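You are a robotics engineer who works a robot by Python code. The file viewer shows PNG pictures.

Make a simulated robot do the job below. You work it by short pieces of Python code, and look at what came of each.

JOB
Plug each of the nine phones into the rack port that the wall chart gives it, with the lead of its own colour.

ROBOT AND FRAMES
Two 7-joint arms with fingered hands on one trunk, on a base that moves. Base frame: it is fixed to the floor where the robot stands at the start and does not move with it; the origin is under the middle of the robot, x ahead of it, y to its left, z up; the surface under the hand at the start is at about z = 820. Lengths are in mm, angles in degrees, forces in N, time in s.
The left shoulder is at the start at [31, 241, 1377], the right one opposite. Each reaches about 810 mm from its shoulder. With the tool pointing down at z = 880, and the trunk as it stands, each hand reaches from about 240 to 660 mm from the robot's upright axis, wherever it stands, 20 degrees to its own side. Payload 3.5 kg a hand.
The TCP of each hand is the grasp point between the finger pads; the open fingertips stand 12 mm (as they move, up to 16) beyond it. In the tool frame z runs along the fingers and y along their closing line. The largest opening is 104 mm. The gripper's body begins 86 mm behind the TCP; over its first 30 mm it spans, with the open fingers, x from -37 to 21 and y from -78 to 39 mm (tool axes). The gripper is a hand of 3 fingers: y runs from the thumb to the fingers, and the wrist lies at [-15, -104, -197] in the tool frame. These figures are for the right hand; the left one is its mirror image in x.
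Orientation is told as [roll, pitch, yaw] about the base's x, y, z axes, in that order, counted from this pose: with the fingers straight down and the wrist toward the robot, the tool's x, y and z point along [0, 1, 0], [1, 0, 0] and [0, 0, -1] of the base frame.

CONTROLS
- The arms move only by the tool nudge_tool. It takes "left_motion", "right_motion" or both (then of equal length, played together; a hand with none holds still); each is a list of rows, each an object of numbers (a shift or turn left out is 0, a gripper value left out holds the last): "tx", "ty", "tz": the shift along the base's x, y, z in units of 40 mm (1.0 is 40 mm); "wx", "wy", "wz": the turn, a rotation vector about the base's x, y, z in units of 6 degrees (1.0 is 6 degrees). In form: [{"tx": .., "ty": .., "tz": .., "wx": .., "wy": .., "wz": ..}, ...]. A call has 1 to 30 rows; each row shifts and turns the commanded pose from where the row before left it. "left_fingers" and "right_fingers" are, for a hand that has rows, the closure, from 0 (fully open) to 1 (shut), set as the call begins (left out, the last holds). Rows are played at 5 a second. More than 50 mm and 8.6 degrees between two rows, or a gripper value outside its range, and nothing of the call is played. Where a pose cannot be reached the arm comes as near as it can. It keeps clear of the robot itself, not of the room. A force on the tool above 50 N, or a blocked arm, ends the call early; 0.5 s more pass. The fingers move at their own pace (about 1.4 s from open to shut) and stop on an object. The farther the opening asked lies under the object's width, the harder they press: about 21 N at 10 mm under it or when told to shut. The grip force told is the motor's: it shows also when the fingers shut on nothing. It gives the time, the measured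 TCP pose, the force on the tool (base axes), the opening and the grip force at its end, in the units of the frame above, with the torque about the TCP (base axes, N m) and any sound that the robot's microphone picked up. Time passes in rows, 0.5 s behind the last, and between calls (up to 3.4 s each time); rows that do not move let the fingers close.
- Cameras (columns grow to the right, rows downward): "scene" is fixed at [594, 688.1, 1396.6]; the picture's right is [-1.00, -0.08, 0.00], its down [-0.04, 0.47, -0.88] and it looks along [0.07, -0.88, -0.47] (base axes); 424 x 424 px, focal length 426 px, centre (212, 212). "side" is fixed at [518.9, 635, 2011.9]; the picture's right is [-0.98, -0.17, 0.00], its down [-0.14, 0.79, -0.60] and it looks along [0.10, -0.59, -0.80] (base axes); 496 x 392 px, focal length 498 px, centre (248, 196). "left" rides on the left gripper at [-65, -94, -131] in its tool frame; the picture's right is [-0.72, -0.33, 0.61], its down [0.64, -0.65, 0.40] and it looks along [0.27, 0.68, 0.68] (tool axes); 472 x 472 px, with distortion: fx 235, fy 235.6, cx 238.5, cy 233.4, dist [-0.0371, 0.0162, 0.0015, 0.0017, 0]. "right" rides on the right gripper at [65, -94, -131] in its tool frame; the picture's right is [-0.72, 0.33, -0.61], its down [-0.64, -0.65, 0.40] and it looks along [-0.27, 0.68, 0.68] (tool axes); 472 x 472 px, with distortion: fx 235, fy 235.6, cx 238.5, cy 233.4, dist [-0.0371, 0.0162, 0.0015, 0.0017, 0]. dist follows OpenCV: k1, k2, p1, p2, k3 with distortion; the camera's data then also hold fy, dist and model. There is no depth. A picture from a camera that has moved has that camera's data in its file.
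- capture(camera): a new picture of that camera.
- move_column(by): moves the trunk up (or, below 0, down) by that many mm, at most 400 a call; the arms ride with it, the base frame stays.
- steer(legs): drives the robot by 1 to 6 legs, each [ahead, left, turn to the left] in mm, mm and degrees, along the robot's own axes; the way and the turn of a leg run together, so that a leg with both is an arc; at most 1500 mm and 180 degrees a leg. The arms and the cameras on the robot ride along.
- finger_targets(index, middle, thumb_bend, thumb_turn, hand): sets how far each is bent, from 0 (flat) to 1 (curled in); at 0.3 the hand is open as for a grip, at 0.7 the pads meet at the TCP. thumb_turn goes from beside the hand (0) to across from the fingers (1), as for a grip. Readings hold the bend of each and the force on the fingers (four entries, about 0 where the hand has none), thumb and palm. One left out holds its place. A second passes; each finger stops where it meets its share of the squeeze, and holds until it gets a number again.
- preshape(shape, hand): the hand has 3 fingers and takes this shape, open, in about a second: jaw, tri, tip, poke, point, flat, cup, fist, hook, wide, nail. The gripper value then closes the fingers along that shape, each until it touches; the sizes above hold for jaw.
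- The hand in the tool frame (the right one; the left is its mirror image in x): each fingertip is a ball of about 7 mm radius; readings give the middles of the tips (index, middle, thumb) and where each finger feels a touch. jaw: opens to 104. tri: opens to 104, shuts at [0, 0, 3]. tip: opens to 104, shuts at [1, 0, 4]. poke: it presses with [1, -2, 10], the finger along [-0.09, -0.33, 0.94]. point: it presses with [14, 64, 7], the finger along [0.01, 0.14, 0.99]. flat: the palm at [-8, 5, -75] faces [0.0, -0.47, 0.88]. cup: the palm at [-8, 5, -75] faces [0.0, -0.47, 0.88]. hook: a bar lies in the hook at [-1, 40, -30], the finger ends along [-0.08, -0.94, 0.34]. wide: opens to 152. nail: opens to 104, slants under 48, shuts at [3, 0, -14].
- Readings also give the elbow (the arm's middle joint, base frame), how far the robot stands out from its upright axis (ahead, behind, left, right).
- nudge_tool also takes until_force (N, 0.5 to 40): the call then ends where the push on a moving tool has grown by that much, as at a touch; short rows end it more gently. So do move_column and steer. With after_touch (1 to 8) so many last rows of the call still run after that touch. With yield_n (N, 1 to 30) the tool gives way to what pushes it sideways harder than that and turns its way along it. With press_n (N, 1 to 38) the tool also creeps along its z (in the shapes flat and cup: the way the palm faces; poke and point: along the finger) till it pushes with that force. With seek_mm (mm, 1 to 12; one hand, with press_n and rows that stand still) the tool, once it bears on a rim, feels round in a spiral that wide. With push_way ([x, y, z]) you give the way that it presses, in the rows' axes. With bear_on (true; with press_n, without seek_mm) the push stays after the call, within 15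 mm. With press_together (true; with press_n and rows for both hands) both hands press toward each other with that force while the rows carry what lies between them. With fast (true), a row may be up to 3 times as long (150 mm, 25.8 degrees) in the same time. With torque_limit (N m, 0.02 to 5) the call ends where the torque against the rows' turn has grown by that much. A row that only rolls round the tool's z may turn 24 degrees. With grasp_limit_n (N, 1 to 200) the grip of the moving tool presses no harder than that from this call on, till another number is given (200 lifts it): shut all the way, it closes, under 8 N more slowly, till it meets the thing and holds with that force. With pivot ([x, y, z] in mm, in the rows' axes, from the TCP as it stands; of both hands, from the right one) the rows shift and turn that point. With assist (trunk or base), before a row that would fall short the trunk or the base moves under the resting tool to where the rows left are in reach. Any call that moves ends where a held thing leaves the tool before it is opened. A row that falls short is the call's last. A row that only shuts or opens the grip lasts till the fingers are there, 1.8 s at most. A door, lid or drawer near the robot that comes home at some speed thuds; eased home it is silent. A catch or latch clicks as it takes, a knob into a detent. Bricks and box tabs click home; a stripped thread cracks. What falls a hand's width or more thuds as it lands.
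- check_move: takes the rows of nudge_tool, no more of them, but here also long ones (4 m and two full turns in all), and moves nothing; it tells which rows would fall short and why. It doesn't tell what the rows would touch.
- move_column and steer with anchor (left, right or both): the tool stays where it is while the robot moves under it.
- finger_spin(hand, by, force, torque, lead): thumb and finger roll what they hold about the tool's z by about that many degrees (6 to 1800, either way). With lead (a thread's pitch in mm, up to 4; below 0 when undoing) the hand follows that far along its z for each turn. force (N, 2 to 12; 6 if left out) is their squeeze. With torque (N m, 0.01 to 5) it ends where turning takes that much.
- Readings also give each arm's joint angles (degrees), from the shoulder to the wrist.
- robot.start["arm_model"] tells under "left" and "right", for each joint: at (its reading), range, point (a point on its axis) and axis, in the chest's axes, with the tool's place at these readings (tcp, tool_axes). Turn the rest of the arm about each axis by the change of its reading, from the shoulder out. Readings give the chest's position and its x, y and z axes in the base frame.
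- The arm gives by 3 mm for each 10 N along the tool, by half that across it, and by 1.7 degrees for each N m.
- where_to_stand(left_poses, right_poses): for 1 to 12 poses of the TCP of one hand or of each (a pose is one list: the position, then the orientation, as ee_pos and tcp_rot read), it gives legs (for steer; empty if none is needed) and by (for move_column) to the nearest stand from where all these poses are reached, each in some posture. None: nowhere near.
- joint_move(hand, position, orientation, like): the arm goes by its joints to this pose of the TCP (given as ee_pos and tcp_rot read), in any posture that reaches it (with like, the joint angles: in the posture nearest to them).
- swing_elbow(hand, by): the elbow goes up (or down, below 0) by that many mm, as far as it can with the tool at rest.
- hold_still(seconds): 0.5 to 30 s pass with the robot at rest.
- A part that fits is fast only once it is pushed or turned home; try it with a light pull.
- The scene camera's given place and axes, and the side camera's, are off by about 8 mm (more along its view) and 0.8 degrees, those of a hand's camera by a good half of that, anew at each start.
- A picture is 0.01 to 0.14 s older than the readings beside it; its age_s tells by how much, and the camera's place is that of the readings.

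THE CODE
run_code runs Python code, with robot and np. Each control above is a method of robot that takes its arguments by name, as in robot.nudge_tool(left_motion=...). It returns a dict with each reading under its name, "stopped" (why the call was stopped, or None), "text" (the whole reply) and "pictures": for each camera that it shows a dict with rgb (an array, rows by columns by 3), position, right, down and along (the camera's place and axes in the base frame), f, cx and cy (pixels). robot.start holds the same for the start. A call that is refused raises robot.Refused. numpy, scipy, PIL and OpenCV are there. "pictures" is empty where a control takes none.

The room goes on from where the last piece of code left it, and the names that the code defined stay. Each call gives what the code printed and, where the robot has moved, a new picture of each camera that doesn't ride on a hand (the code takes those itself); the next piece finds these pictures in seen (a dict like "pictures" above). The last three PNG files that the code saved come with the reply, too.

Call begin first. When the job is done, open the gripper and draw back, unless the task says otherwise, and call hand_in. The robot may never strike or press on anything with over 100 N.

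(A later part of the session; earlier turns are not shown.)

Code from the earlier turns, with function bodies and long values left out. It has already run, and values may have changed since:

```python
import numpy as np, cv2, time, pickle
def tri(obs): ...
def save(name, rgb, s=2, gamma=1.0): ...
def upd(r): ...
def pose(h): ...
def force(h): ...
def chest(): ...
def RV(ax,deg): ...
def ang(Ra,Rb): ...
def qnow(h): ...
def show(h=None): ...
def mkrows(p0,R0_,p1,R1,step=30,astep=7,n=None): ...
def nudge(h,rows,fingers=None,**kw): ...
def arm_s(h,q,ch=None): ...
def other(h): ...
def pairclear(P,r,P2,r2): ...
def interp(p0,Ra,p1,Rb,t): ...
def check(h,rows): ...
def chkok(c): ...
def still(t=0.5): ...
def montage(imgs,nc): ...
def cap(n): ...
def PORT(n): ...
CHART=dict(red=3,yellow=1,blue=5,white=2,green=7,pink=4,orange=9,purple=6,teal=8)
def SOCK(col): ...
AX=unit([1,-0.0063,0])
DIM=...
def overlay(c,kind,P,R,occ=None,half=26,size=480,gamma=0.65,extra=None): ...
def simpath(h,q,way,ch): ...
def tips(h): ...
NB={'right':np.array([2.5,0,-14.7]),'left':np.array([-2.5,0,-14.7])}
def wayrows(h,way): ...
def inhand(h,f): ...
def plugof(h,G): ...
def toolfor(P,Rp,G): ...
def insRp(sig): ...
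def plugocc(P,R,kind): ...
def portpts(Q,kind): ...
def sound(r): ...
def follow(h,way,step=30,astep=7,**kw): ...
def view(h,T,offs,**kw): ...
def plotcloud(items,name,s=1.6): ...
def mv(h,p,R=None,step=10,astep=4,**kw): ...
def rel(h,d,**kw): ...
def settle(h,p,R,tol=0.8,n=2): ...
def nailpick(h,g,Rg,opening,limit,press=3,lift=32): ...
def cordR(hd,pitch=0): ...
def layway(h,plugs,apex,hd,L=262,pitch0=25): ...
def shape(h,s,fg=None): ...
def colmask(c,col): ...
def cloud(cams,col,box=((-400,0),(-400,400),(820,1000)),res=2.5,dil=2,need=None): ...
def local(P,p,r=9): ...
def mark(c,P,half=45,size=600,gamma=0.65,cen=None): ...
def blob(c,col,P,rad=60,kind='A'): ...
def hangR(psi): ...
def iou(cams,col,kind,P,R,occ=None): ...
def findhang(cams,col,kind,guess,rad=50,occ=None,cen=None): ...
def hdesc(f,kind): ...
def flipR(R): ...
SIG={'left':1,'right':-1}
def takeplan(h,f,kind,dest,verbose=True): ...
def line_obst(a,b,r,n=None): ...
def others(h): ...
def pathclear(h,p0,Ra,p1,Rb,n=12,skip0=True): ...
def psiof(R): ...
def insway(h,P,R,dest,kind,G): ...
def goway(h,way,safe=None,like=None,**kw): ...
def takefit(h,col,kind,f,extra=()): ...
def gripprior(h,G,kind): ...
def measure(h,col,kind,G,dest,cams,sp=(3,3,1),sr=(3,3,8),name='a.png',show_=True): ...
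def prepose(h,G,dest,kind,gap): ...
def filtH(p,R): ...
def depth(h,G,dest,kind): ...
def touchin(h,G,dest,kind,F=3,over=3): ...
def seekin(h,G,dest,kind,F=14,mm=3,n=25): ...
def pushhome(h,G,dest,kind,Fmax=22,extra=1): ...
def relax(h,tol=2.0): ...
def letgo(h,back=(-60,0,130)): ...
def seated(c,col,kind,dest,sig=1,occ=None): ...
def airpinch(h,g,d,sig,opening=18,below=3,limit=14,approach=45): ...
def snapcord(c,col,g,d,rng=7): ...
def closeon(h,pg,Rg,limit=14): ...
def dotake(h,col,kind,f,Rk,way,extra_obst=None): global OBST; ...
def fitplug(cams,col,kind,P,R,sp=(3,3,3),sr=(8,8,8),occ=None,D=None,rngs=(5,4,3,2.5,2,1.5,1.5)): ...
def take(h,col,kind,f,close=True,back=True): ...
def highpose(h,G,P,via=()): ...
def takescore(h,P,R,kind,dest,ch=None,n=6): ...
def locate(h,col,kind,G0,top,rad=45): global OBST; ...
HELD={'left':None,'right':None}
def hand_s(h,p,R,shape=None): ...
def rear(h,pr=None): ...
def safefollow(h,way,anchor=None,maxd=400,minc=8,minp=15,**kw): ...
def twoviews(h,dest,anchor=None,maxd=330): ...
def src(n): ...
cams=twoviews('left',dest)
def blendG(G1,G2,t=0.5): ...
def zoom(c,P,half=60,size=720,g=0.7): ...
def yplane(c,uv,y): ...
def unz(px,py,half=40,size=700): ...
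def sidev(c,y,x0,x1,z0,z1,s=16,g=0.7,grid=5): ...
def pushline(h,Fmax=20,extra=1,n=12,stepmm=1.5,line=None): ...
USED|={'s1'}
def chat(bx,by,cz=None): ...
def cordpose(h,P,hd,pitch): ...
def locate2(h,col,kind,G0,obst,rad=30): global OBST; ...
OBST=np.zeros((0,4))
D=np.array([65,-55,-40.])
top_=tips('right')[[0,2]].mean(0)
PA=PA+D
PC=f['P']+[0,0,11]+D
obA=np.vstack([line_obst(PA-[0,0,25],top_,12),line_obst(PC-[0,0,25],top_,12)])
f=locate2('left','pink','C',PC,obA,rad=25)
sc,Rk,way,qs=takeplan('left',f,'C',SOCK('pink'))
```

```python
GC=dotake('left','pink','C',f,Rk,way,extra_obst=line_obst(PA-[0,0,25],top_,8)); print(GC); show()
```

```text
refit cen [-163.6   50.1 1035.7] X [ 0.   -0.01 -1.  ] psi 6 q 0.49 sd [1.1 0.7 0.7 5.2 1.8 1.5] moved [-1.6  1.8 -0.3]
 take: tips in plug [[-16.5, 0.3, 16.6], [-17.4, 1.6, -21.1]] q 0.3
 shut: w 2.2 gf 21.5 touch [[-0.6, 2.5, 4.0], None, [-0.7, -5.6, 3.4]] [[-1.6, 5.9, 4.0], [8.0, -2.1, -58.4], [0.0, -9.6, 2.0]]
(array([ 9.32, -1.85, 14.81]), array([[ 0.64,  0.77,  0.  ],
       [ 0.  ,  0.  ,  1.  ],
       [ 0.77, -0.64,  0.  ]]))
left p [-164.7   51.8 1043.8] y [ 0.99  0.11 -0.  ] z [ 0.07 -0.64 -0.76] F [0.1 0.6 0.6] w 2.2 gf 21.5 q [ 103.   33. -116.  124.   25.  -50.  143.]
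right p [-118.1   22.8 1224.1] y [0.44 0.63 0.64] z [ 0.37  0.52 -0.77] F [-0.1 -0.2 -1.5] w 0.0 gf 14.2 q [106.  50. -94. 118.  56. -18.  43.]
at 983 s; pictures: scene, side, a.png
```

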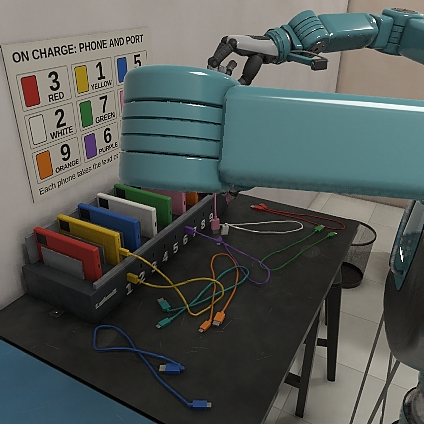

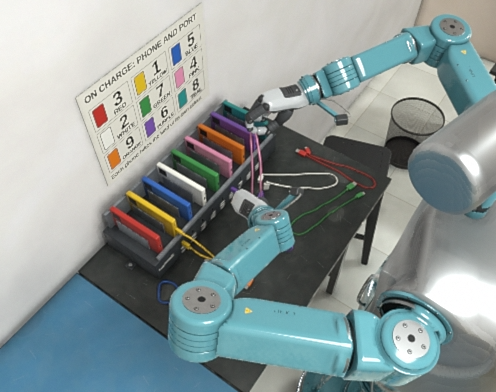

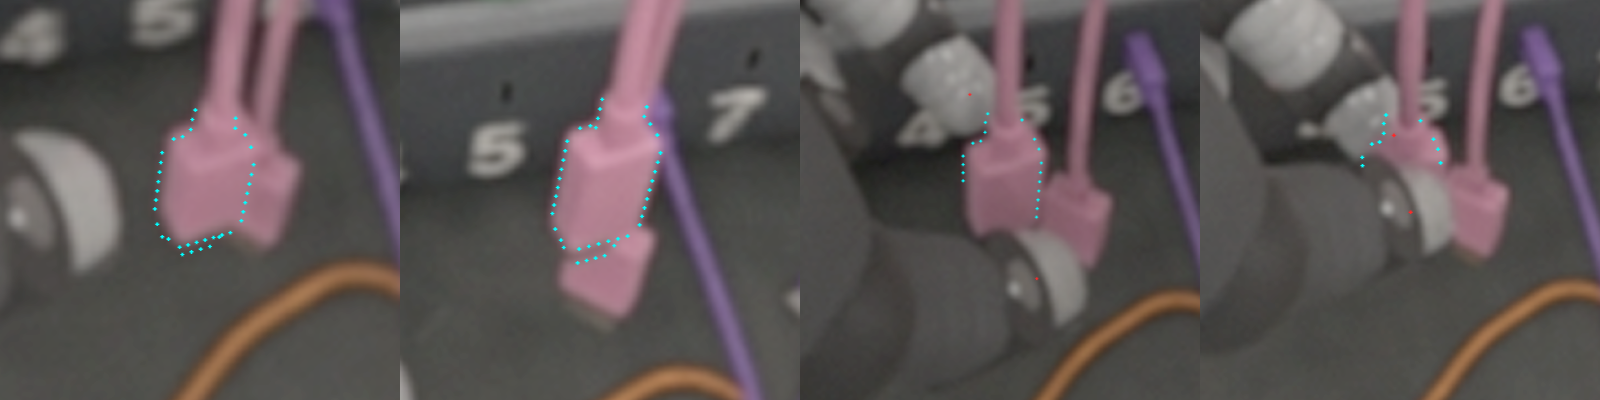

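```python
HELD['left']=(GC,'C')
code='''
def both(pl,pr,step=14,astep=5,dry=False,**kw):
    """move both hands at once to poses pl, pr"""
    a,b=pose('left'),pose('right'); pl=a if pl is None else pl; pr=b if pr is None else pr
    n=int(np.ceil(max(np.linalg.norm(pl[0]-a[0])/step,np.linalg.norm(pr[0]-b[0])/step,ang(pl[1],a[1])/astep,ang(pr[1],b[1])/astep,1)))
    rl=mkrows(*a,*pl,n=n); rr=mkrows(*b,*pr,n=n)
    for i in range(0,n,30):
        r=upd(robot.nudge_tool(left_motion=rl[i:i+30],right_motion=rr[i:i+30],**kw))
        if r['stopped']: print('STOPPED',r['stopped']); break
    return r
def simboth(wl,wr,n=4):
    """wl, wr: equally long ways; returns scores and the least clearance between the arms"""
    ch=chest(); out={}; Q={}
    for h,w in (('left',wl),('right',wr)):
        w=[pose(h)]+list(w); ww=[w[0]]
        for a,b in zip(w[:-1],w[1:]): ww+=[interp(*a,*b,t) for t in np.linspace(0,1,n+1)[1:]]
        sc,qs=simpath(h,qnow(h),ww,ch); out[h]=round(sc); Q[h]=qs; out[h+'_w']=ww
    m=min(len(Q['left']),len(Q['right']))
    out['pair']=[round(pairclear(*arm_s('left',a),*arm_s('right',b))) for a,b in zip(Q['left'][:m],Q['right'][:m])]
    return out
def upR(h): s=SIG[h]; return RV([0,0,1],-20*s)@RV([0,1,0],-15)@insRp(s)
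def raiseplan(t,G,kind,X,Y,Ztop=1410,z1=None,hdh=45,side=115,below=150):
    o=other(t); s=1 if t=='left' else -1; P,R=plugof(t,G); z1=P[2]+70 if z1 is None else z1
    Ri=insRp(SIG[t]); psi=psiof(R); wt=[];wo=[]
    H=tips(o)[[0,2]].mean(0); hd=hdh*s
    P1=np.array([P[0]*.5+X*.5,P[1]*.5+Y*.5,z1-20]); wt.append(toolfor(P1,R,G)); wo.append(cordpose(o,[P1[0]-10,P1[1]-s*side,H[2]-10],hd,40))
    P2=np.array([X,Y,z1+20]); wt.append(toolfor(P2,Ri,G)); wo.append(cordpose(o,[X-50,Y-s*side,H[2]-10],hd,40))
    P3=np.array([X,Y,Ztop-130]); wt.append(toolfor(P3,interp(P2,Ri,P2,upR(t),0.6)[1],G)); wo.append(cordpose(o,[X-50,Y-s*side,H[2]-10],hd,40))
    P4=np.array([X,Y,Ztop]); wt.append(toolfor(P4,upR(t),G)); wo.append(cordpose(o,[X-60,Y-s*(side-45),Ztop-below],hd,35))
    wl,wr=(wt,wo) if t=='left' else (wo,wt); S=simboth(wl,wr)
    d=[round(np.linalg.norm(rear(t,a)-(b[0]+b[1]@NB[o]))) for a,b in zip(S[t+'_w'],S[o+'_w'])]
    print(' scores',S['left'],S['right'],'pair',S['pair'],'tether',d)
    for h,w in (('left',wl),('right',wr)):
        c=check(h,wayrows(h,w))
        if not chkok(c): print(' ',h,c['text'][:250])
    return wl,wr
'''
open('lib27.py','w').write(code); exec(code)
wl,wr=raiseplan('left',GC,'C',-85,20)
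```

```text
scores 20 17 pair [117, 117, 119, 124, 131, 113, 84, 75, 76, 67, 55, 52, 58, 58, 63, 75, 88] tether [186, 174, 166, 163, 165, 159, 157, 157, 159, 136, 123, 122, 134, 136, 142, 153, 167]
at 983 s; pictures: scene, side
```

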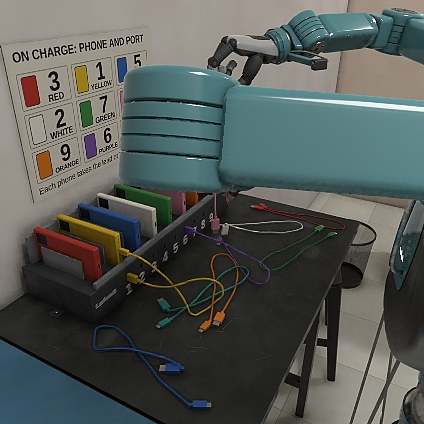

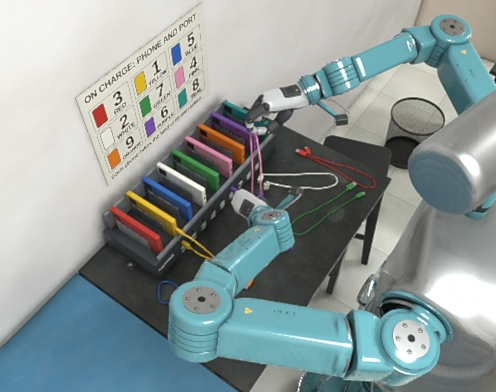

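```python
for a,b in zip(wl,wr): both(a,b,step=12,astep=4)
still(0.8); save('a.png',np.hstack([cap('left')['rgb'],cap('right')['rgb']]),1.5); show()
```

```text
left p [-102.4   25.7 1408.5] y [-0.35 -0.94 -0.01] z [ 0.85 -0.31 -0.42] F [ 0.6 -0.2  0.2] w 1.1 gf 21.1 q [ 160.   18. -134.   95.   20.   18.   51.]
right p [-136.   -47.2 1248.4] y [0.58 0.57 0.58] z [ 0.41  0.41 -0.82] F [ 0.4 -1.   1. ] w 0.0 gf 14.3 q [111.  62. -91. 126.  64. -32.  42.]
at 999 s; pictures: scene, side, a.png
```

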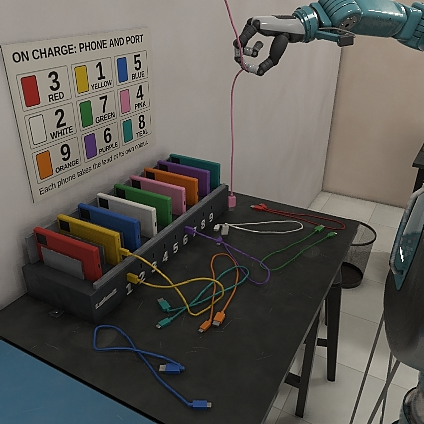

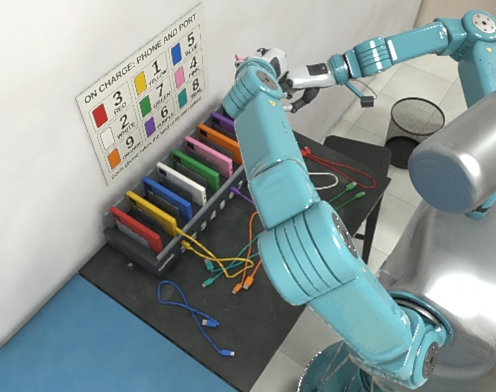

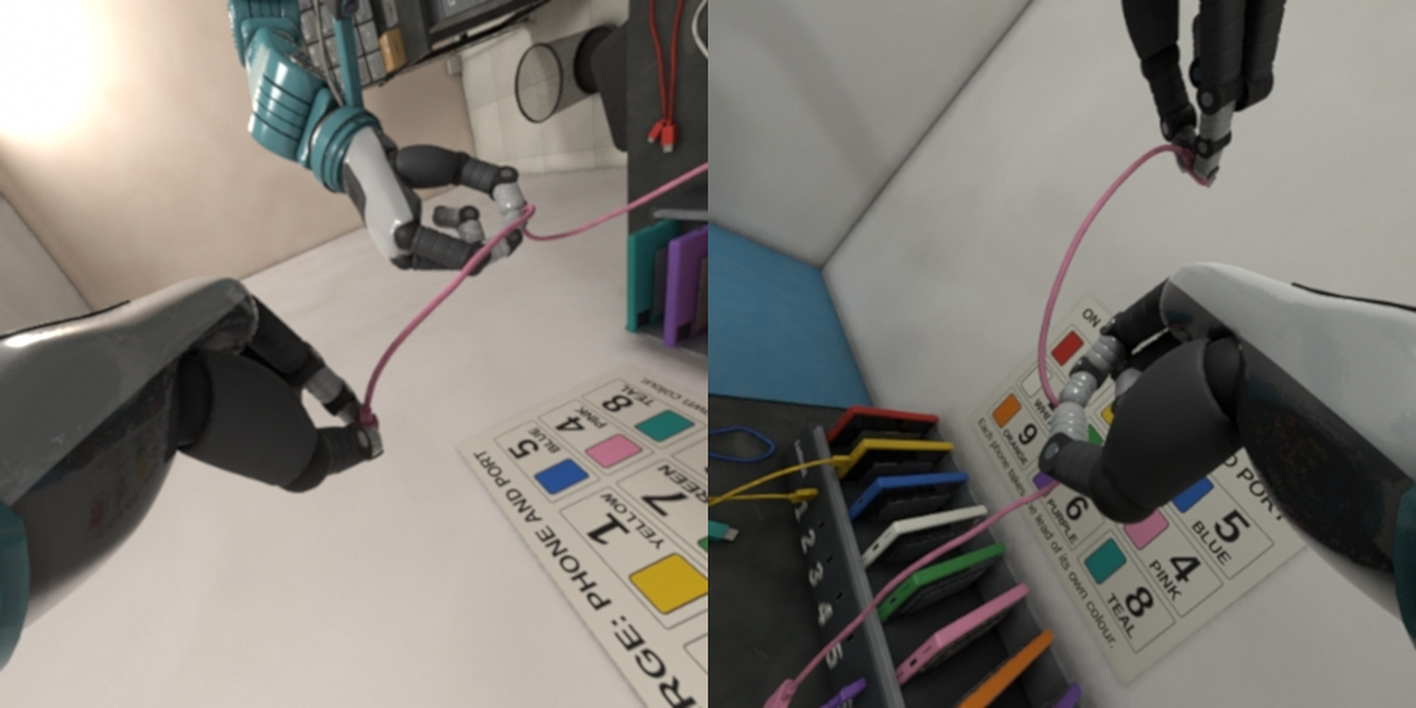

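```python
def release(h):
    s=1 if h=='left' else -1
    nudge(h,[{}]*5,fingers=0.68); p,R=pose(h); mv(h,p-45*R[:,2]+[0,10*s,-10],step=8); rel(h,[-10,70*s,-40],step=20)
release('right'); shape('right','tip',0.77); still(1.5)
cs=cap('scene'); cl=cap('left'); cr=cap('right'); save('a.png',np.hstack([cl['rgb'],cr['rgb']]),1.5); show(); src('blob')
```

```text
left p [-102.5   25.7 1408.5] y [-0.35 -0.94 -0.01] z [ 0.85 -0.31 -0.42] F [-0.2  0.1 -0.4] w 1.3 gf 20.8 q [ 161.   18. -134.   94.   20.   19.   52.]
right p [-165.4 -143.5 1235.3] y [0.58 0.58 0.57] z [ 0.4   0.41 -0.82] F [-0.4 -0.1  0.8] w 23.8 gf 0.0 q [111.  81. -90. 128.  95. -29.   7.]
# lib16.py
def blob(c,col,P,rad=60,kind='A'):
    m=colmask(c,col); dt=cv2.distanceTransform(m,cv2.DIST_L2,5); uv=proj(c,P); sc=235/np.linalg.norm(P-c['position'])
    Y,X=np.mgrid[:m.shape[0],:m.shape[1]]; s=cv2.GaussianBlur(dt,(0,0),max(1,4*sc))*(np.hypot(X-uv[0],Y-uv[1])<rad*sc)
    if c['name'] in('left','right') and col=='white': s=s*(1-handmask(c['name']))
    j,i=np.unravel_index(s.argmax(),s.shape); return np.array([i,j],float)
at 1009 s; pictures: scene, side, a.png
```

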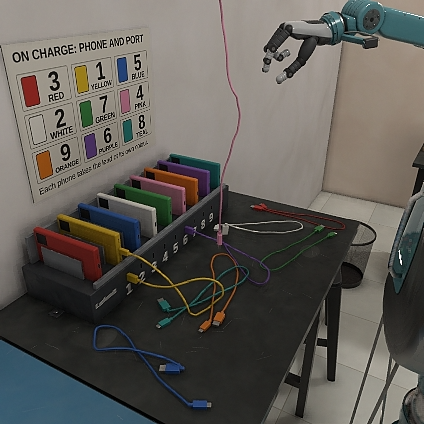

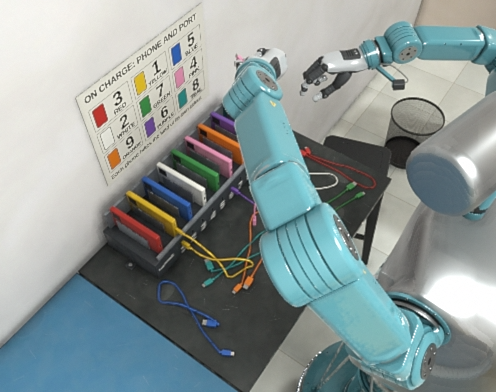

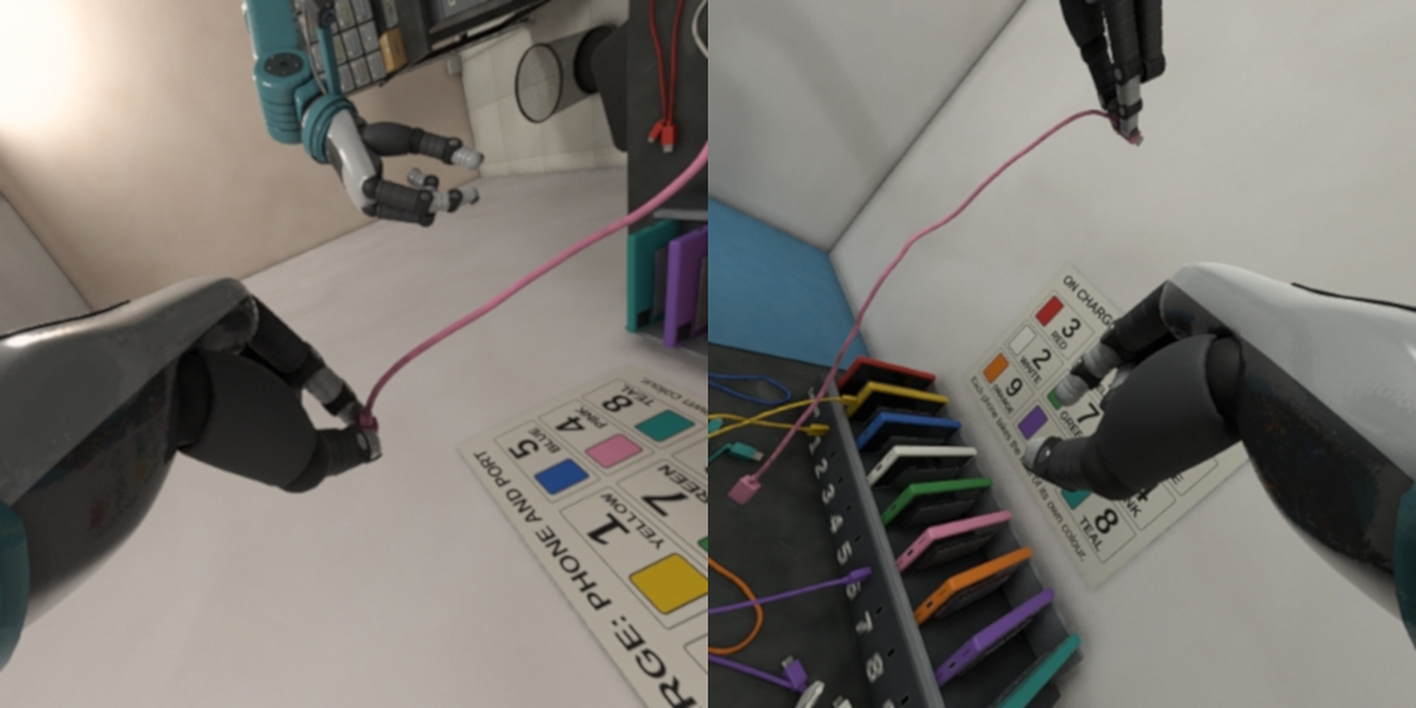

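```python
PA,e=tri([(cr,np.array([742-708,490])/1.5),(cs,np.array([220,238]))]); print(PA,e)
top_=rear('left')
f=locate2('right','pink','A',PA,line_obst(PA-[0,0,25],top_,18),rad=28)
sc,Rk,way,qs=takeplan('right',f,'A',PORT(4)); print(sc)
```

```text
[-141.8    38.47  929.93] [array([ 2.9, -1.1]), array([1.2, 0.9])]
  cen [-142.8   40.7  928.9] X [-0.    0.02 -1.  ] psi 40 q 0.63 sd [0.2 0.3 0.4 2.9 1.1 1. ]
  option psi 40 score 43 pair 303 [ 48.  25. -50.  81.  86. -58.   2.]
  option psi -140 score -99 pair -99 None
42.74702518070731
at 1017 s; pictures: scene, side, b.png
```

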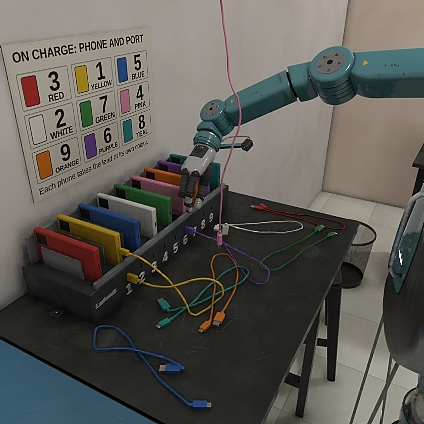

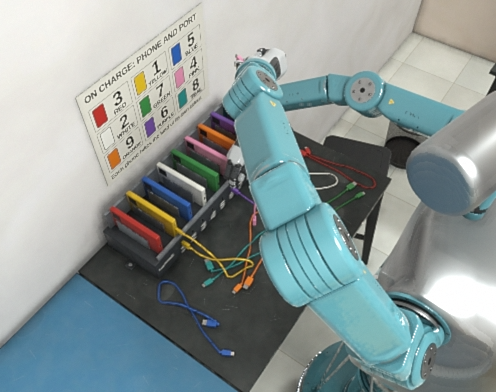

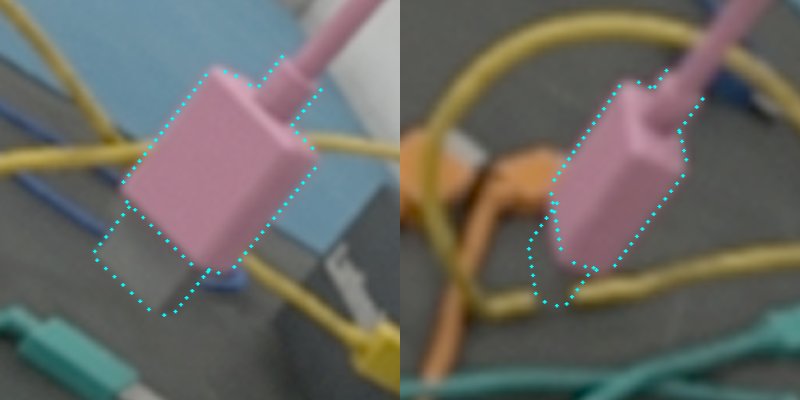

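```python
GA=dotake('right','pink','A',f,Rk,way); print(GA); show()
```

```text
refit cen [-143.6   39.   928.8] X [-0.  0. -1.] psi 39 q 0.57 sd [1.  0.6 0.6 3.  1.2 1.3] moved [-0.7 -1.9 -0. ]
 take: tips in plug [[-15.1, 1.4, 17.9], [-16.2, 0.5, -19.9]] q 0.85
 shut: w 3.5 gf 20.8 touch [[1.1, 4.3, 3.9], None, [0.0, -3.8, 2.3]] [[1.4, 7.9, 4.6], [-8.3, -2.1, -59.9], [-0.5, -9.7, 2.3]]
(array([-10.8 ,  -0.9 ,  14.66]), array([[-0.64,  0.77,  0.  ],
       [ 0.  , -0.  ,  1.  ],
       [ 0.77,  0.64,  0.  ]]))
left p [-102.4   25.7 1408.5] y [-0.35 -0.94 -0.01] z [ 0.85 -0.31 -0.42] F [-0.3  0.4  0.3] w 1.4 gf 20.6 q [ 161.   18. -134.   94.   20.   19.   52.]
right p [-142.5   38.3  935. ] y [ 0.77  0.64 -0.  ] z [-0.41  0.5  -0.76] F [ 0.7  0.2 -0.6] w 3.5 gf 20.8 q [  98.   25. -132.   83.    7.   21.  130.]
at 1029 s; pictures: scene, side, a.png
```

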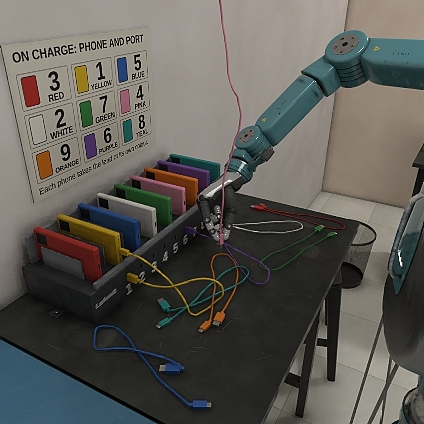

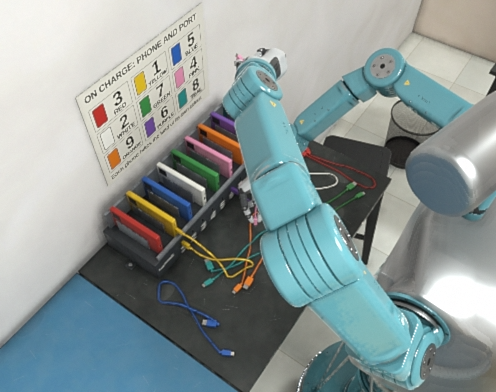

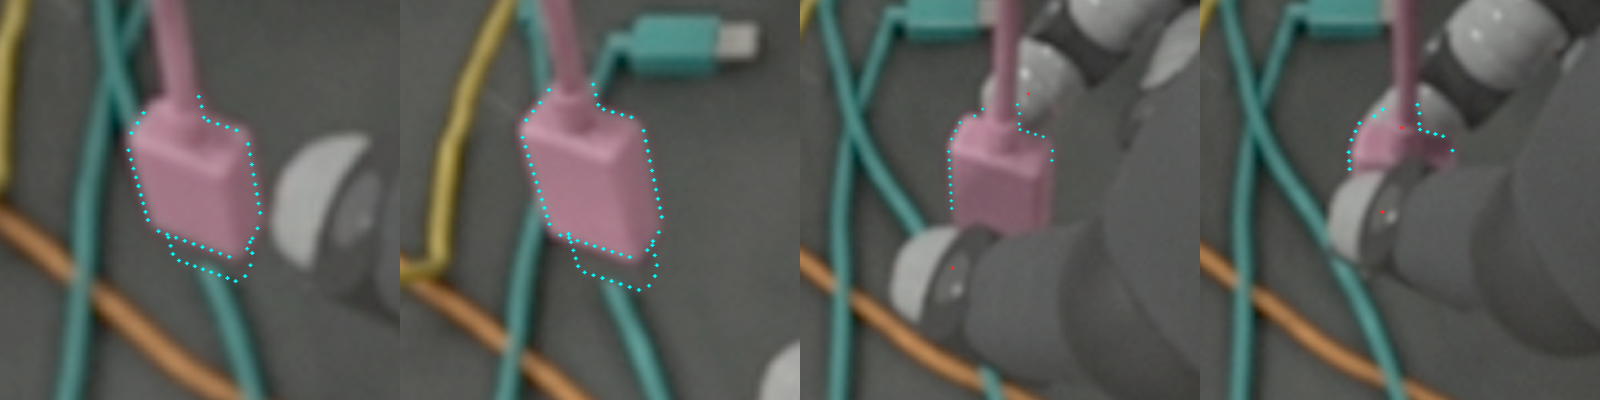

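```python
HELD['right']=(GA,'A'); dest=PORT(4)
code='''
def downplan(hi,lo,dest,Yhi=None):
    """hi holds its plug high, lo holds the dangling one; ends with both turned to the rack"""
    s=1 if hi=='left' else -1; Gh,kh=HELD[hi]; Gl,kl=HELD[lo]; P,R=plugof(lo,Gl); Ph,Rh=plugof(hi,Gh); Y=dest[1]
    Yhi=Y+s*170 if Yhi is None else Yhi; Ril=insRp(SIG[lo]); Rih=insRp(SIG[hi]); psi=psiof(R)
    wh=[];wl=[]
    P1=np.array([P[0],P[1]*.7+.3*Y,max(P[2]+40,985)]); wl.append(toolfor(P1,R,Gl)); wh.append(toolfor(np.array([-85,P1[1]+s*130,1290]),interp(Ph,Rh,Ph,Rih,0.3)[1],Gh))
    R2=RV([0,0,1],-psi*0.6)@R; P2=np.array([P[0]*.7-30,P[1]*.4+.6*Y,1000]); wl.append(toolfor(P2,R2,Gl)); wh.append(toolfor(np.array([-90,P2[1]*.5+Y*.5+s*190,1150]),interp(Ph,Rh,Ph,Rih,0.7)[1],Gh))
    P3=np.array([-80,Y,1000]); wl.append(toolfor(P3,Ril,Gl)); wh.append(toolfor(np.array([-80,Yhi,1090]),Rih,Gh))
    a,b=(wh,wl) if hi=='left' else (wl,wh); S=simboth(a,b)
    d=[round(np.linalg.norm(rear('left',x)-rear('right',y))) for x,y in zip(S['left_w'],S['right_w'])]
    print(' scores',S['left'],S['right'],'pair',S['pair'],'tether',d)
    for h,w in (('left',a),('right',b)):
        c=check(h,wayrows(h,w))
        if not chkok(c): print(' ',h,c['text'][:250])
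    return a,b
'''
open('lib28.py','w').write(code); exec(code)
wl,wr=downplan('left','right',dest)
```

```text
scores 9 10 pair [281, 271, 251, 232, 225, 212, 202, 197, 196, 155, 121, 106, 99] tether [455, 410, 368, 331, 302, 276, 254, 237, 226, 214, 205, 198, 192]
at 1029 s; pictures: scene, side
```

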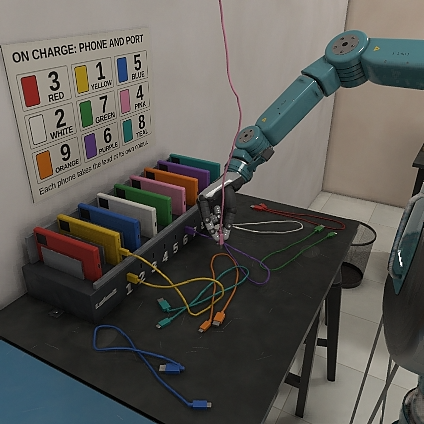

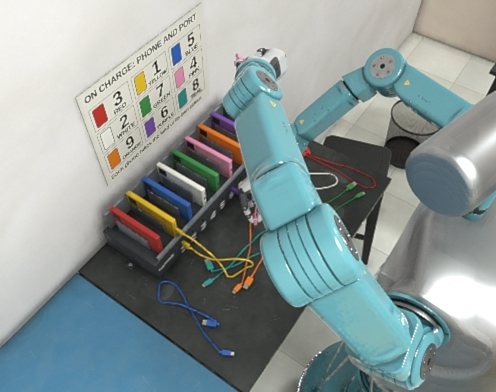

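```python
for a,b in zip(wl,wr): both(a,b,step=14,astep=5)
DONE={'yellow':'AC','purple':'A'}
def loopobst():
    o=[]
    for c,k in DONE.items():
        if 'C' in k: o.append(line_obst(SOCK(c),SOCK(c)+[-130,0,-15],6))
        if 'A' in k: o.append(line_obst(PORT(CHART[c]),PORT(CHART[c])+[-130,0,-5],6))
    return np.vstack(o)
OBST=np.zeros((0,4))
way=[toolfor(dest+[-62,0,55],insRp(1),GA),prepose('right',GA,dest,'A',14)]
safefollow('right',way,minc=3); print(settle('right',*way[-1]))
OBST=loopobst()
cams=twoviews('left',dest,anchor=rear('right')); print(len(cams))
f,cs=measure('right','pink','A',GA,dest,cams)
```

```text
Traceback (most recent call last):
  File "code138", line 11, in <module>
    safefollow('right',way,minc=3); print(settle('right',*way[-1]))
    ~~~~~~~~~~^^^^^^^^^^^^^^^^^^^^
Exception: unsafe: clear [-133.  117.] tether 285 right hand would fall short: row 1, 2 (row 1: the arm is stretched; short by 31.0 mm and 67.0 degrees; another posture of the arm reaches the last pose; with assist the robot looks for a place from wh
at 1040 s; pictures: scene, side
```

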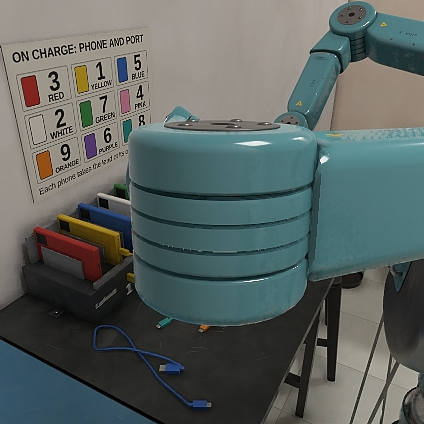

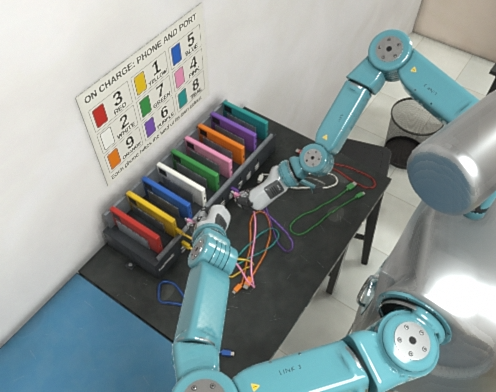

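```python
print(SIG)
way=[toolfor(dest+[-62,0,55],insRp(SIG['right']),GA),prepose('right',GA,dest,'A',14)]
safefollow('right',way,minc=3); print(settle('right',*way[-1]))
OBST=loopobst()
cams=twoviews('left',dest,anchor=rear('right')); print(len(cams))
f,cs=measure('right','pink','A',GA,dest,cams)
```

```text
{'left': 1, 'right': -1}
[0.  2.  1.4]
2
  register n 5 med 0.34 shift [-0.5 -0.4 -0.2] [0.02 0.08 0.03]
  register n 7 med 0.08 shift [-0.7  0.2 -0.1] [-0.07  0.03  0.05]
  cen [-41.1  43.6 867.7] head -1.4 pitch -0.5 roll -89.7 q 0.65 sd [0.4 0.4 0.3 2.5 1.6 2.4] tip-dest [-15.2   1.   -0.4] balls [[-14.4, 1.5, 7.6], [-15.0, 0.9, -9.3]]
at 1052 s; pictures: scene, side, a.png
```

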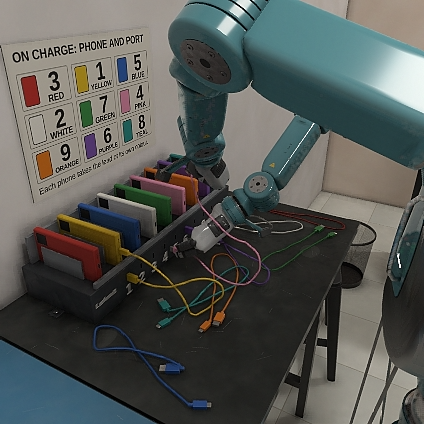

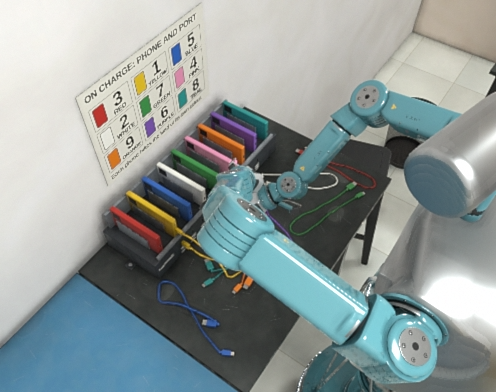

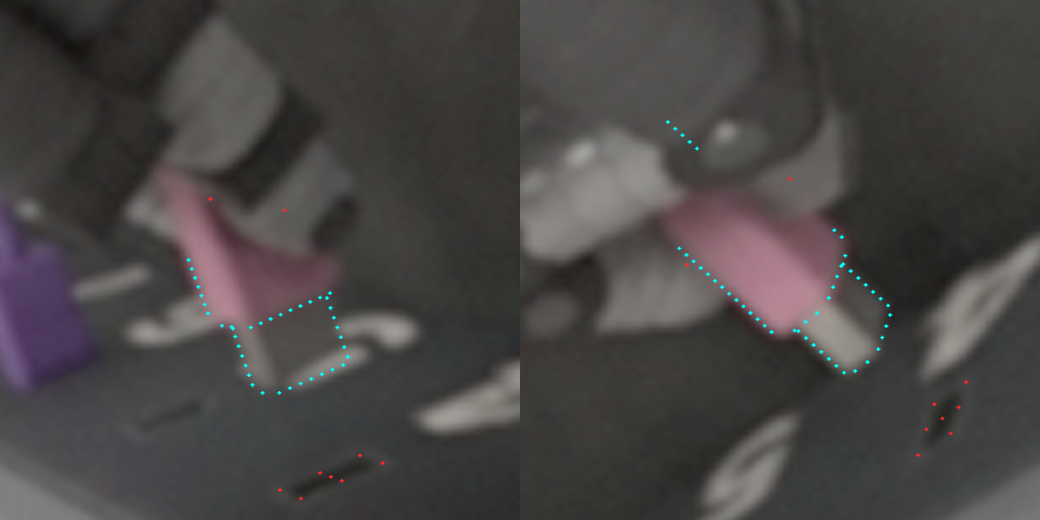

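```python
code='''
def pushline(h,G,dest,kind,Fmax=18,extra=0,n=14,stepmm=1.5,off=(0,0)):
    """push along the socket's axis, holding the plug's nominal line (+off in y,z)"""
    snap=False; log=[]
    for k in range(n):
        p0,R0_=pose(h); d0=depth(h,G,dest,kind); e=np.array([0,off[0]-d0[1],off[1]-d0[2]]); Fa=-(force(h)@AX)
        d=AX*(stepmm if Fa>5 else stepmm*1.5)+np.clip(e*0.45,-0.7,0.7)*(np.abs(e)>0.4)
        r=nudge(h,mkrows(p0,R0_,p0+d,R0_,n=2)+[{}]*2); F=force(h); log.append((depth(h,G,dest,kind).tolist(),F.round(1).tolist(),r.get('heard') or ''))
        if r.get('heard') and ('snap' in r['heard'] or 'click' in r['heard']): snap=True
        if snap:
            if extra<=0: break
            extra-=1
        if -(F@AX)>Fmax or r['stopped']: break
    for l in log: print('   ',*l)
    return snap
def approach(h,G,dest,kind,gap=3.5):
    p,R=prepose(h,G,dest,kind,gap); mv(h,p,R,step=4,astep=2); settle(h,p,R,tol=0.5,n=3); print(' at',depth(h,G,dest,kind))
'''
open('lib29.py','w').write(code); exec(code)
GA=inhand('right',f); HELD['right']=(GA,'A')
approach('right',GA,dest,'A')
touchin('right',GA,dest,'A',over=4)
seekin('right',GA,dest,'A')
d=depth('right',GA,dest,'A')
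if d[0]>4: snap=pushline('right',GA,dest,'A',Fmax=20,off=(d[1]*0.6,d[2]*0.3)); print(snap)
save('a.png',zoom(cap('left'),dest,50,600),1)
```

```text
at [-4.2  1.9 -0.4]
 touch: [ 2.  -0.5 -0.8] [-1.2 -0.2  0. ] stopped 
 seek: [ 6.2 -0.5  0.1] [-1.6  3.3 -3.8] heard None | None | {}
    [6.4, -0.6, -0.0] [-4.5, 3.4, -2.2] 
    [6.8, -0.5, -0.2] [-8.8, 2.0, -0.2] 
    [7.0, 0.3, -0.3] [-10.6, 1.5, -2.8] 
    [7.5, 0.4, -0.3] [-13.9, 2.2, -2.1] 
    [8.4, -2.1, -0.1] [-14.1, 2.2, -1.0] 
    [9.2, -0.4, 1.1] [-12.8, 1.4, -2.7] 
    [12.0, -1.1, -0.3] [-13.3, 2.2, -1.4] snap
True
at 1083 s; pictures: scene, side, a.png
```

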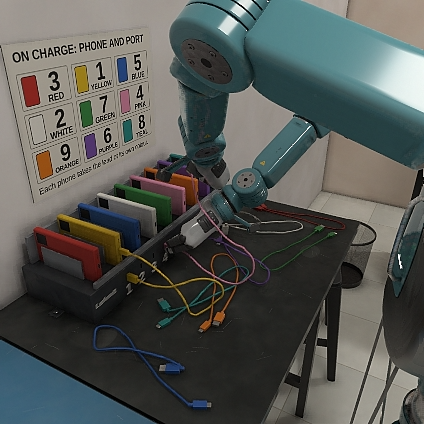

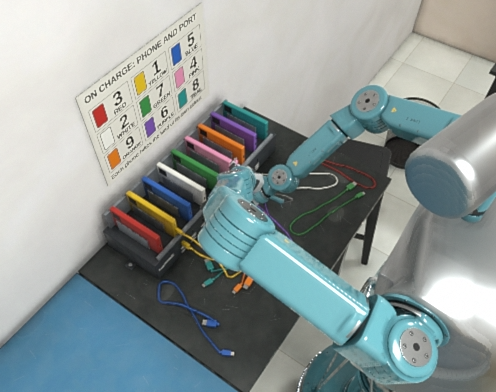

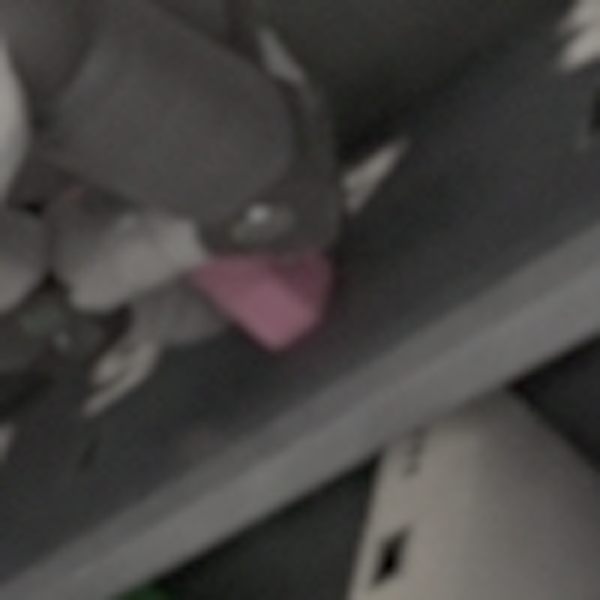

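```python
print(relax('right')); OBST=np.zeros((0,4)); print(pose('left')[0])
destC=SOCK('pink'); pl=toolfor(np.array([-75,150,1040.]),insRp(SIG['left']),GC)
way=[(pose('left')[0]+[-10,50,50],pose('left')[1]),pl]
safefollow('left',way,minp=8)
def letgo2(h,side=70):
    s=1 if h=='left' else -1
    nudge(h,[{}]*3,fingers=0.82); r=rel(h,[-12,0,40],step=8,until_force=4)
    if not r['stopped']: r=rel(h,[-25,s*side,80],step=12,until_force=4)
    HELD[h]=None
letgo2('right',110); USED|={'p3','d3'}; DONE['pink']='A'
still(0.5); save('a.png',np.hstack([cap('left')['rgb'],cap('right')['rgb']]),1.5); show()
```

```text
[-0.9  2.4 -4.1]
[ -52.96   -6.8  1042.3 ]
left p [ -93.2  148.3 1040.3] y [-0.01 -1.   -0.  ] z [ 0.77 -0.01 -0.64] F [ 0.4  0.6 -1.4] w 2.2 gf 21.0 q [  76.   49.  -81.  118. -137.   38.  156.]
right p [-55.9 -71.2 992. ] y [-0.  1.  0.] z [ 0.78  0.   -0.63] F [-0.2  0.9 -0.3] w 18.5 gf 0.1 q [ 106.   42. -130.  108.   -8.  -17.   42.]
at 1100 s; pictures: scene, side, a.png
```

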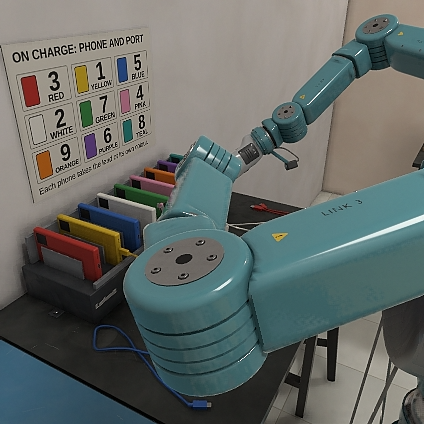

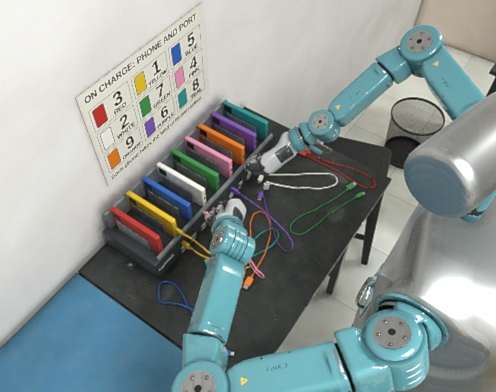

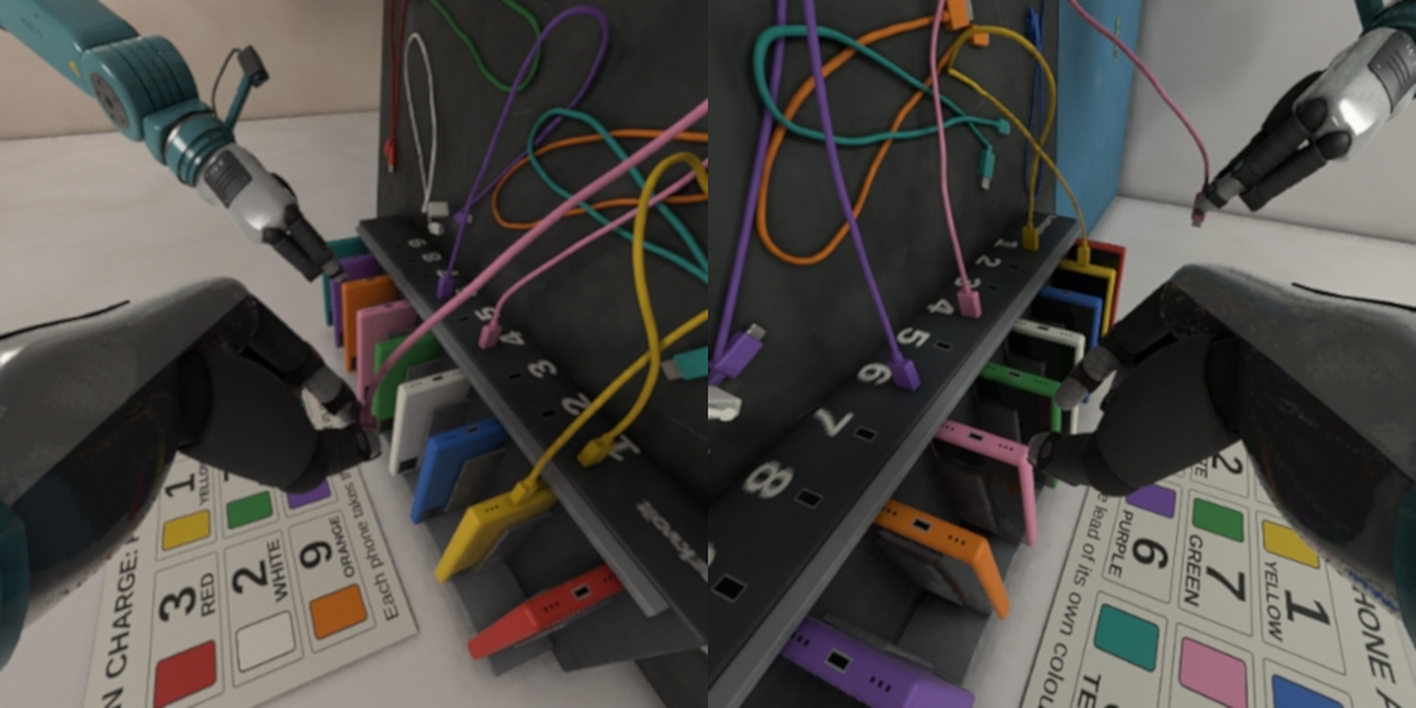

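```python
dest=SOCK('pink'); rel('right',[-20,-150,50],step=25)
anchor=PORT(4)+[-32,0,0]; Ri=insRp(SIG['left'])
way=[toolfor(np.array([-80,-70,1020.]),Ri,GC),toolfor(dest+[-55,-10,25],Ri,GC),prepose('left',GC,dest,'C',12)]
safefollow('left',way,anchor=anchor,minc=3); print(settle('left',*way[-1]))
OBST=loopobst()
cams=twoviews('right',dest); print(len(cams))
f,cs=measure('left','pink','C',GC,dest,cams,sp=(3,3,1),sr=(3,3,12))
```

```text
[ 0.1  0.2 -0.2]
2
  register n 7 med 0.35 shift [-0.5  1.2 -0.2] [-0.06  0.02 -0.08]
  register n 4 med 0.14 shift [0.6 1.1 0.5] [-0.04 -0.06 -0.04]
  cen [-24.8 -62.7 927.1] head 1.9 pitch 1.9 roll 89.8 q 0.63 sd [0.3 0.4 0.4 2.8 1.8 2.7] tip-dest [-13.   -0.   -2.3] balls [[-15.8, 1.3, 7.7], [-16.6, 2.0, -8.2]]
at 1116 s; pictures: scene, side, a.png
```

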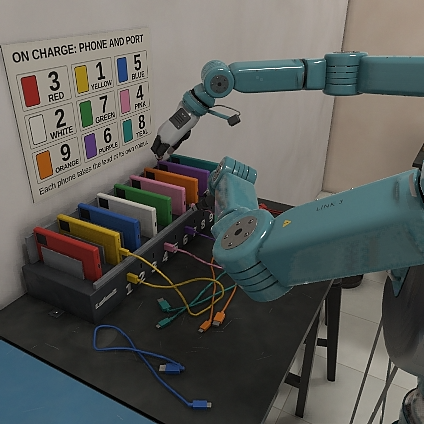

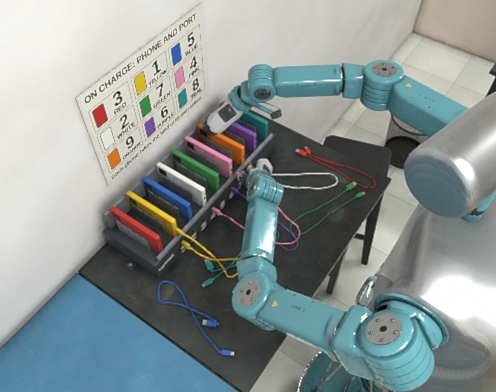

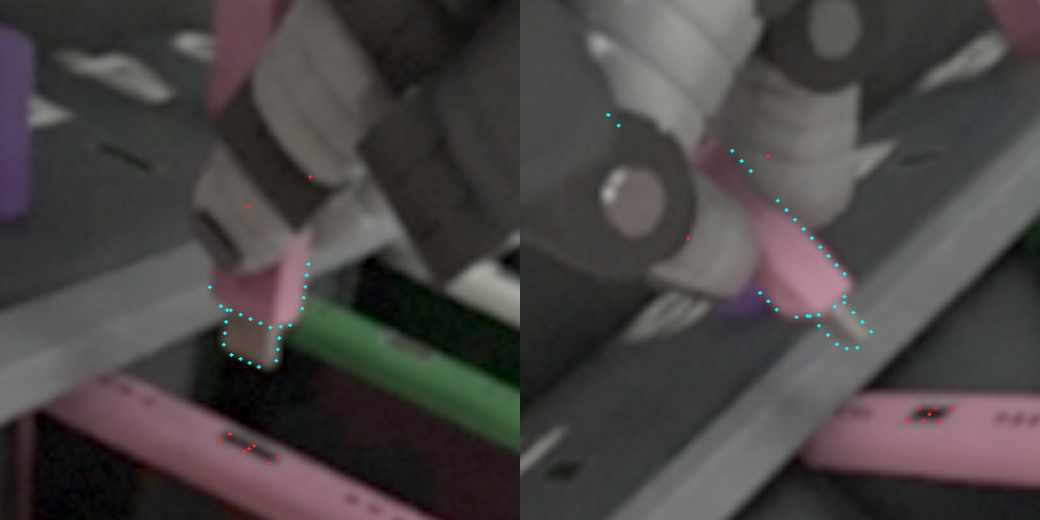

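```python
GC=inhand('left',f); HELD['left']=(GC,'C')
approach('left',GC,dest,'C',3)
def sideview(h,dest):
    s=1 if h=='left' else -1
    return view(h,dest+[-8,0,0],[(-15,130*s,40),(-20,140*s,50),(-25,150*s,60),(-35,165*s,70),(-50,170*s,80)],filt=lambda p,R:p[2]>905)
def sv(c,dest,kind,h): return sidev(c,dest[1]+(1 if h=='left' else -1)*DIM[kind]['T']/2,dest[0]-32,dest[0]+13,dest[2]-20,dest[2]+20,s=11)
c=sideview('right',dest); ims=[sv(c,dest,'C','right')]
touchin('left',GC,dest,'C',F=2.5,over=4); still(0.5); print(depth('left',GC,dest,'C'),force('left').round(1))
ims+=[sv(cap('right'),dest,'C','right')]; save('a.png',np.hstack(ims),1)
```

```text
at [-3.   0.1  0.5]
 touch: [ 1.8 -2.3  0.1] [-2.3  0.8 -0.2] free 
[ 1.9 -2.1  0.2] [-2.3  0.7 -0.3]
at 1124 s; pictures: scene, side, a.png
```

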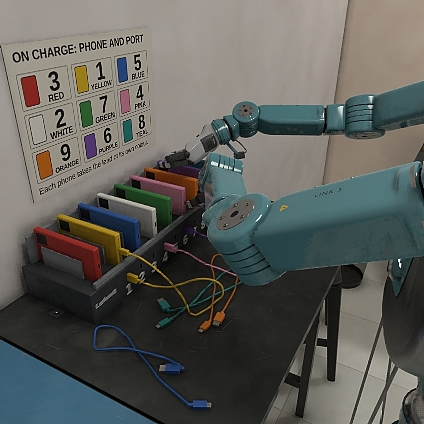

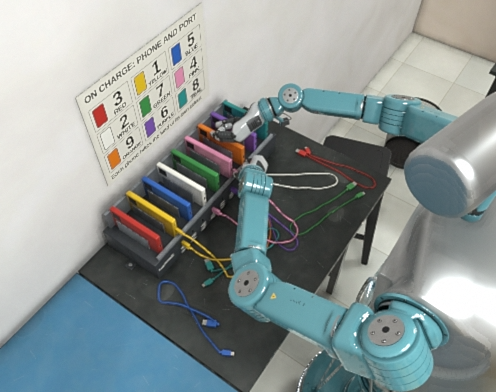

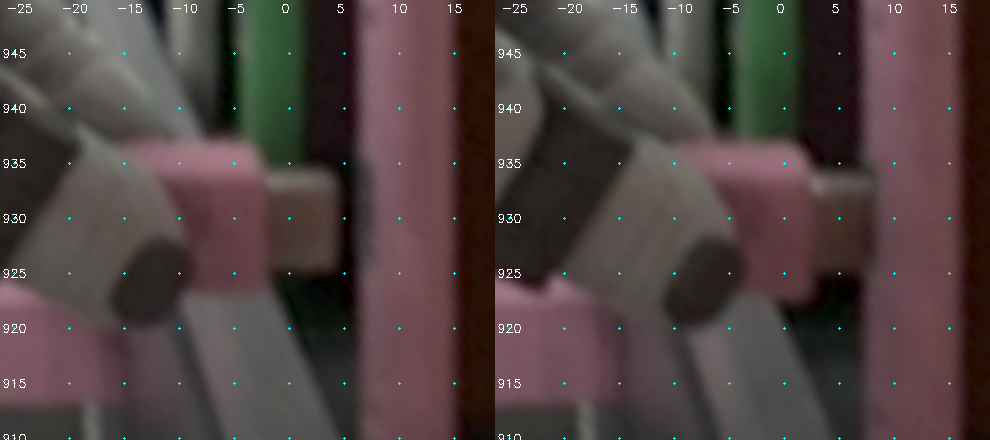

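```python
def slide(h,G,dest,kind,off=(0,0),n=5,tol=0.4):
    for k in range(n):
        d0=depth(h,G,dest,kind); e=np.array([0,off[0]-d0[1],off[1]-d0[2]])
        if np.abs(e).max()<=tol: break
        p0,R0_=pose(h); nudge(h,mkrows(p0,R0_,p0+np.clip(e*0.7,-1.2,1.2),R0_,n=2)+[{}]*2)
        print('   slide',depth(h,G,dest,kind),force(h).round(1))
slide('left',GC,dest,'C',off=(0,0.6))
ims=[sv(cap('right'),dest,'C','right')]
snap=pushline('left',GC,dest,'C',Fmax=4,off=(0,0.5),n=3)
ims+=[sv(cap('right'),dest,'C','right')]; save('a.png',np.hstack(ims),1)
```

```text
slide [ 2.2 -0.7  0.2] [-2.3  0.  -0.5]
   slide [3.1 1.4 1.5] [-2.2 -0.5  0.1]
   slide [ 3.1 -0.6 -0.4] [-1.8  0.9 -0.9]
   slide [2.4 0.2 1.6] [-3.4 -1.2 -0.6]
   slide [ 2.6 -0.1  1.2] [-3.   1.  -0.1]
    [2.7, 0.1, -0.3] [-5.4, 0.8, 0.6]
at 1130 s; pictures: scene, side, a.png
```

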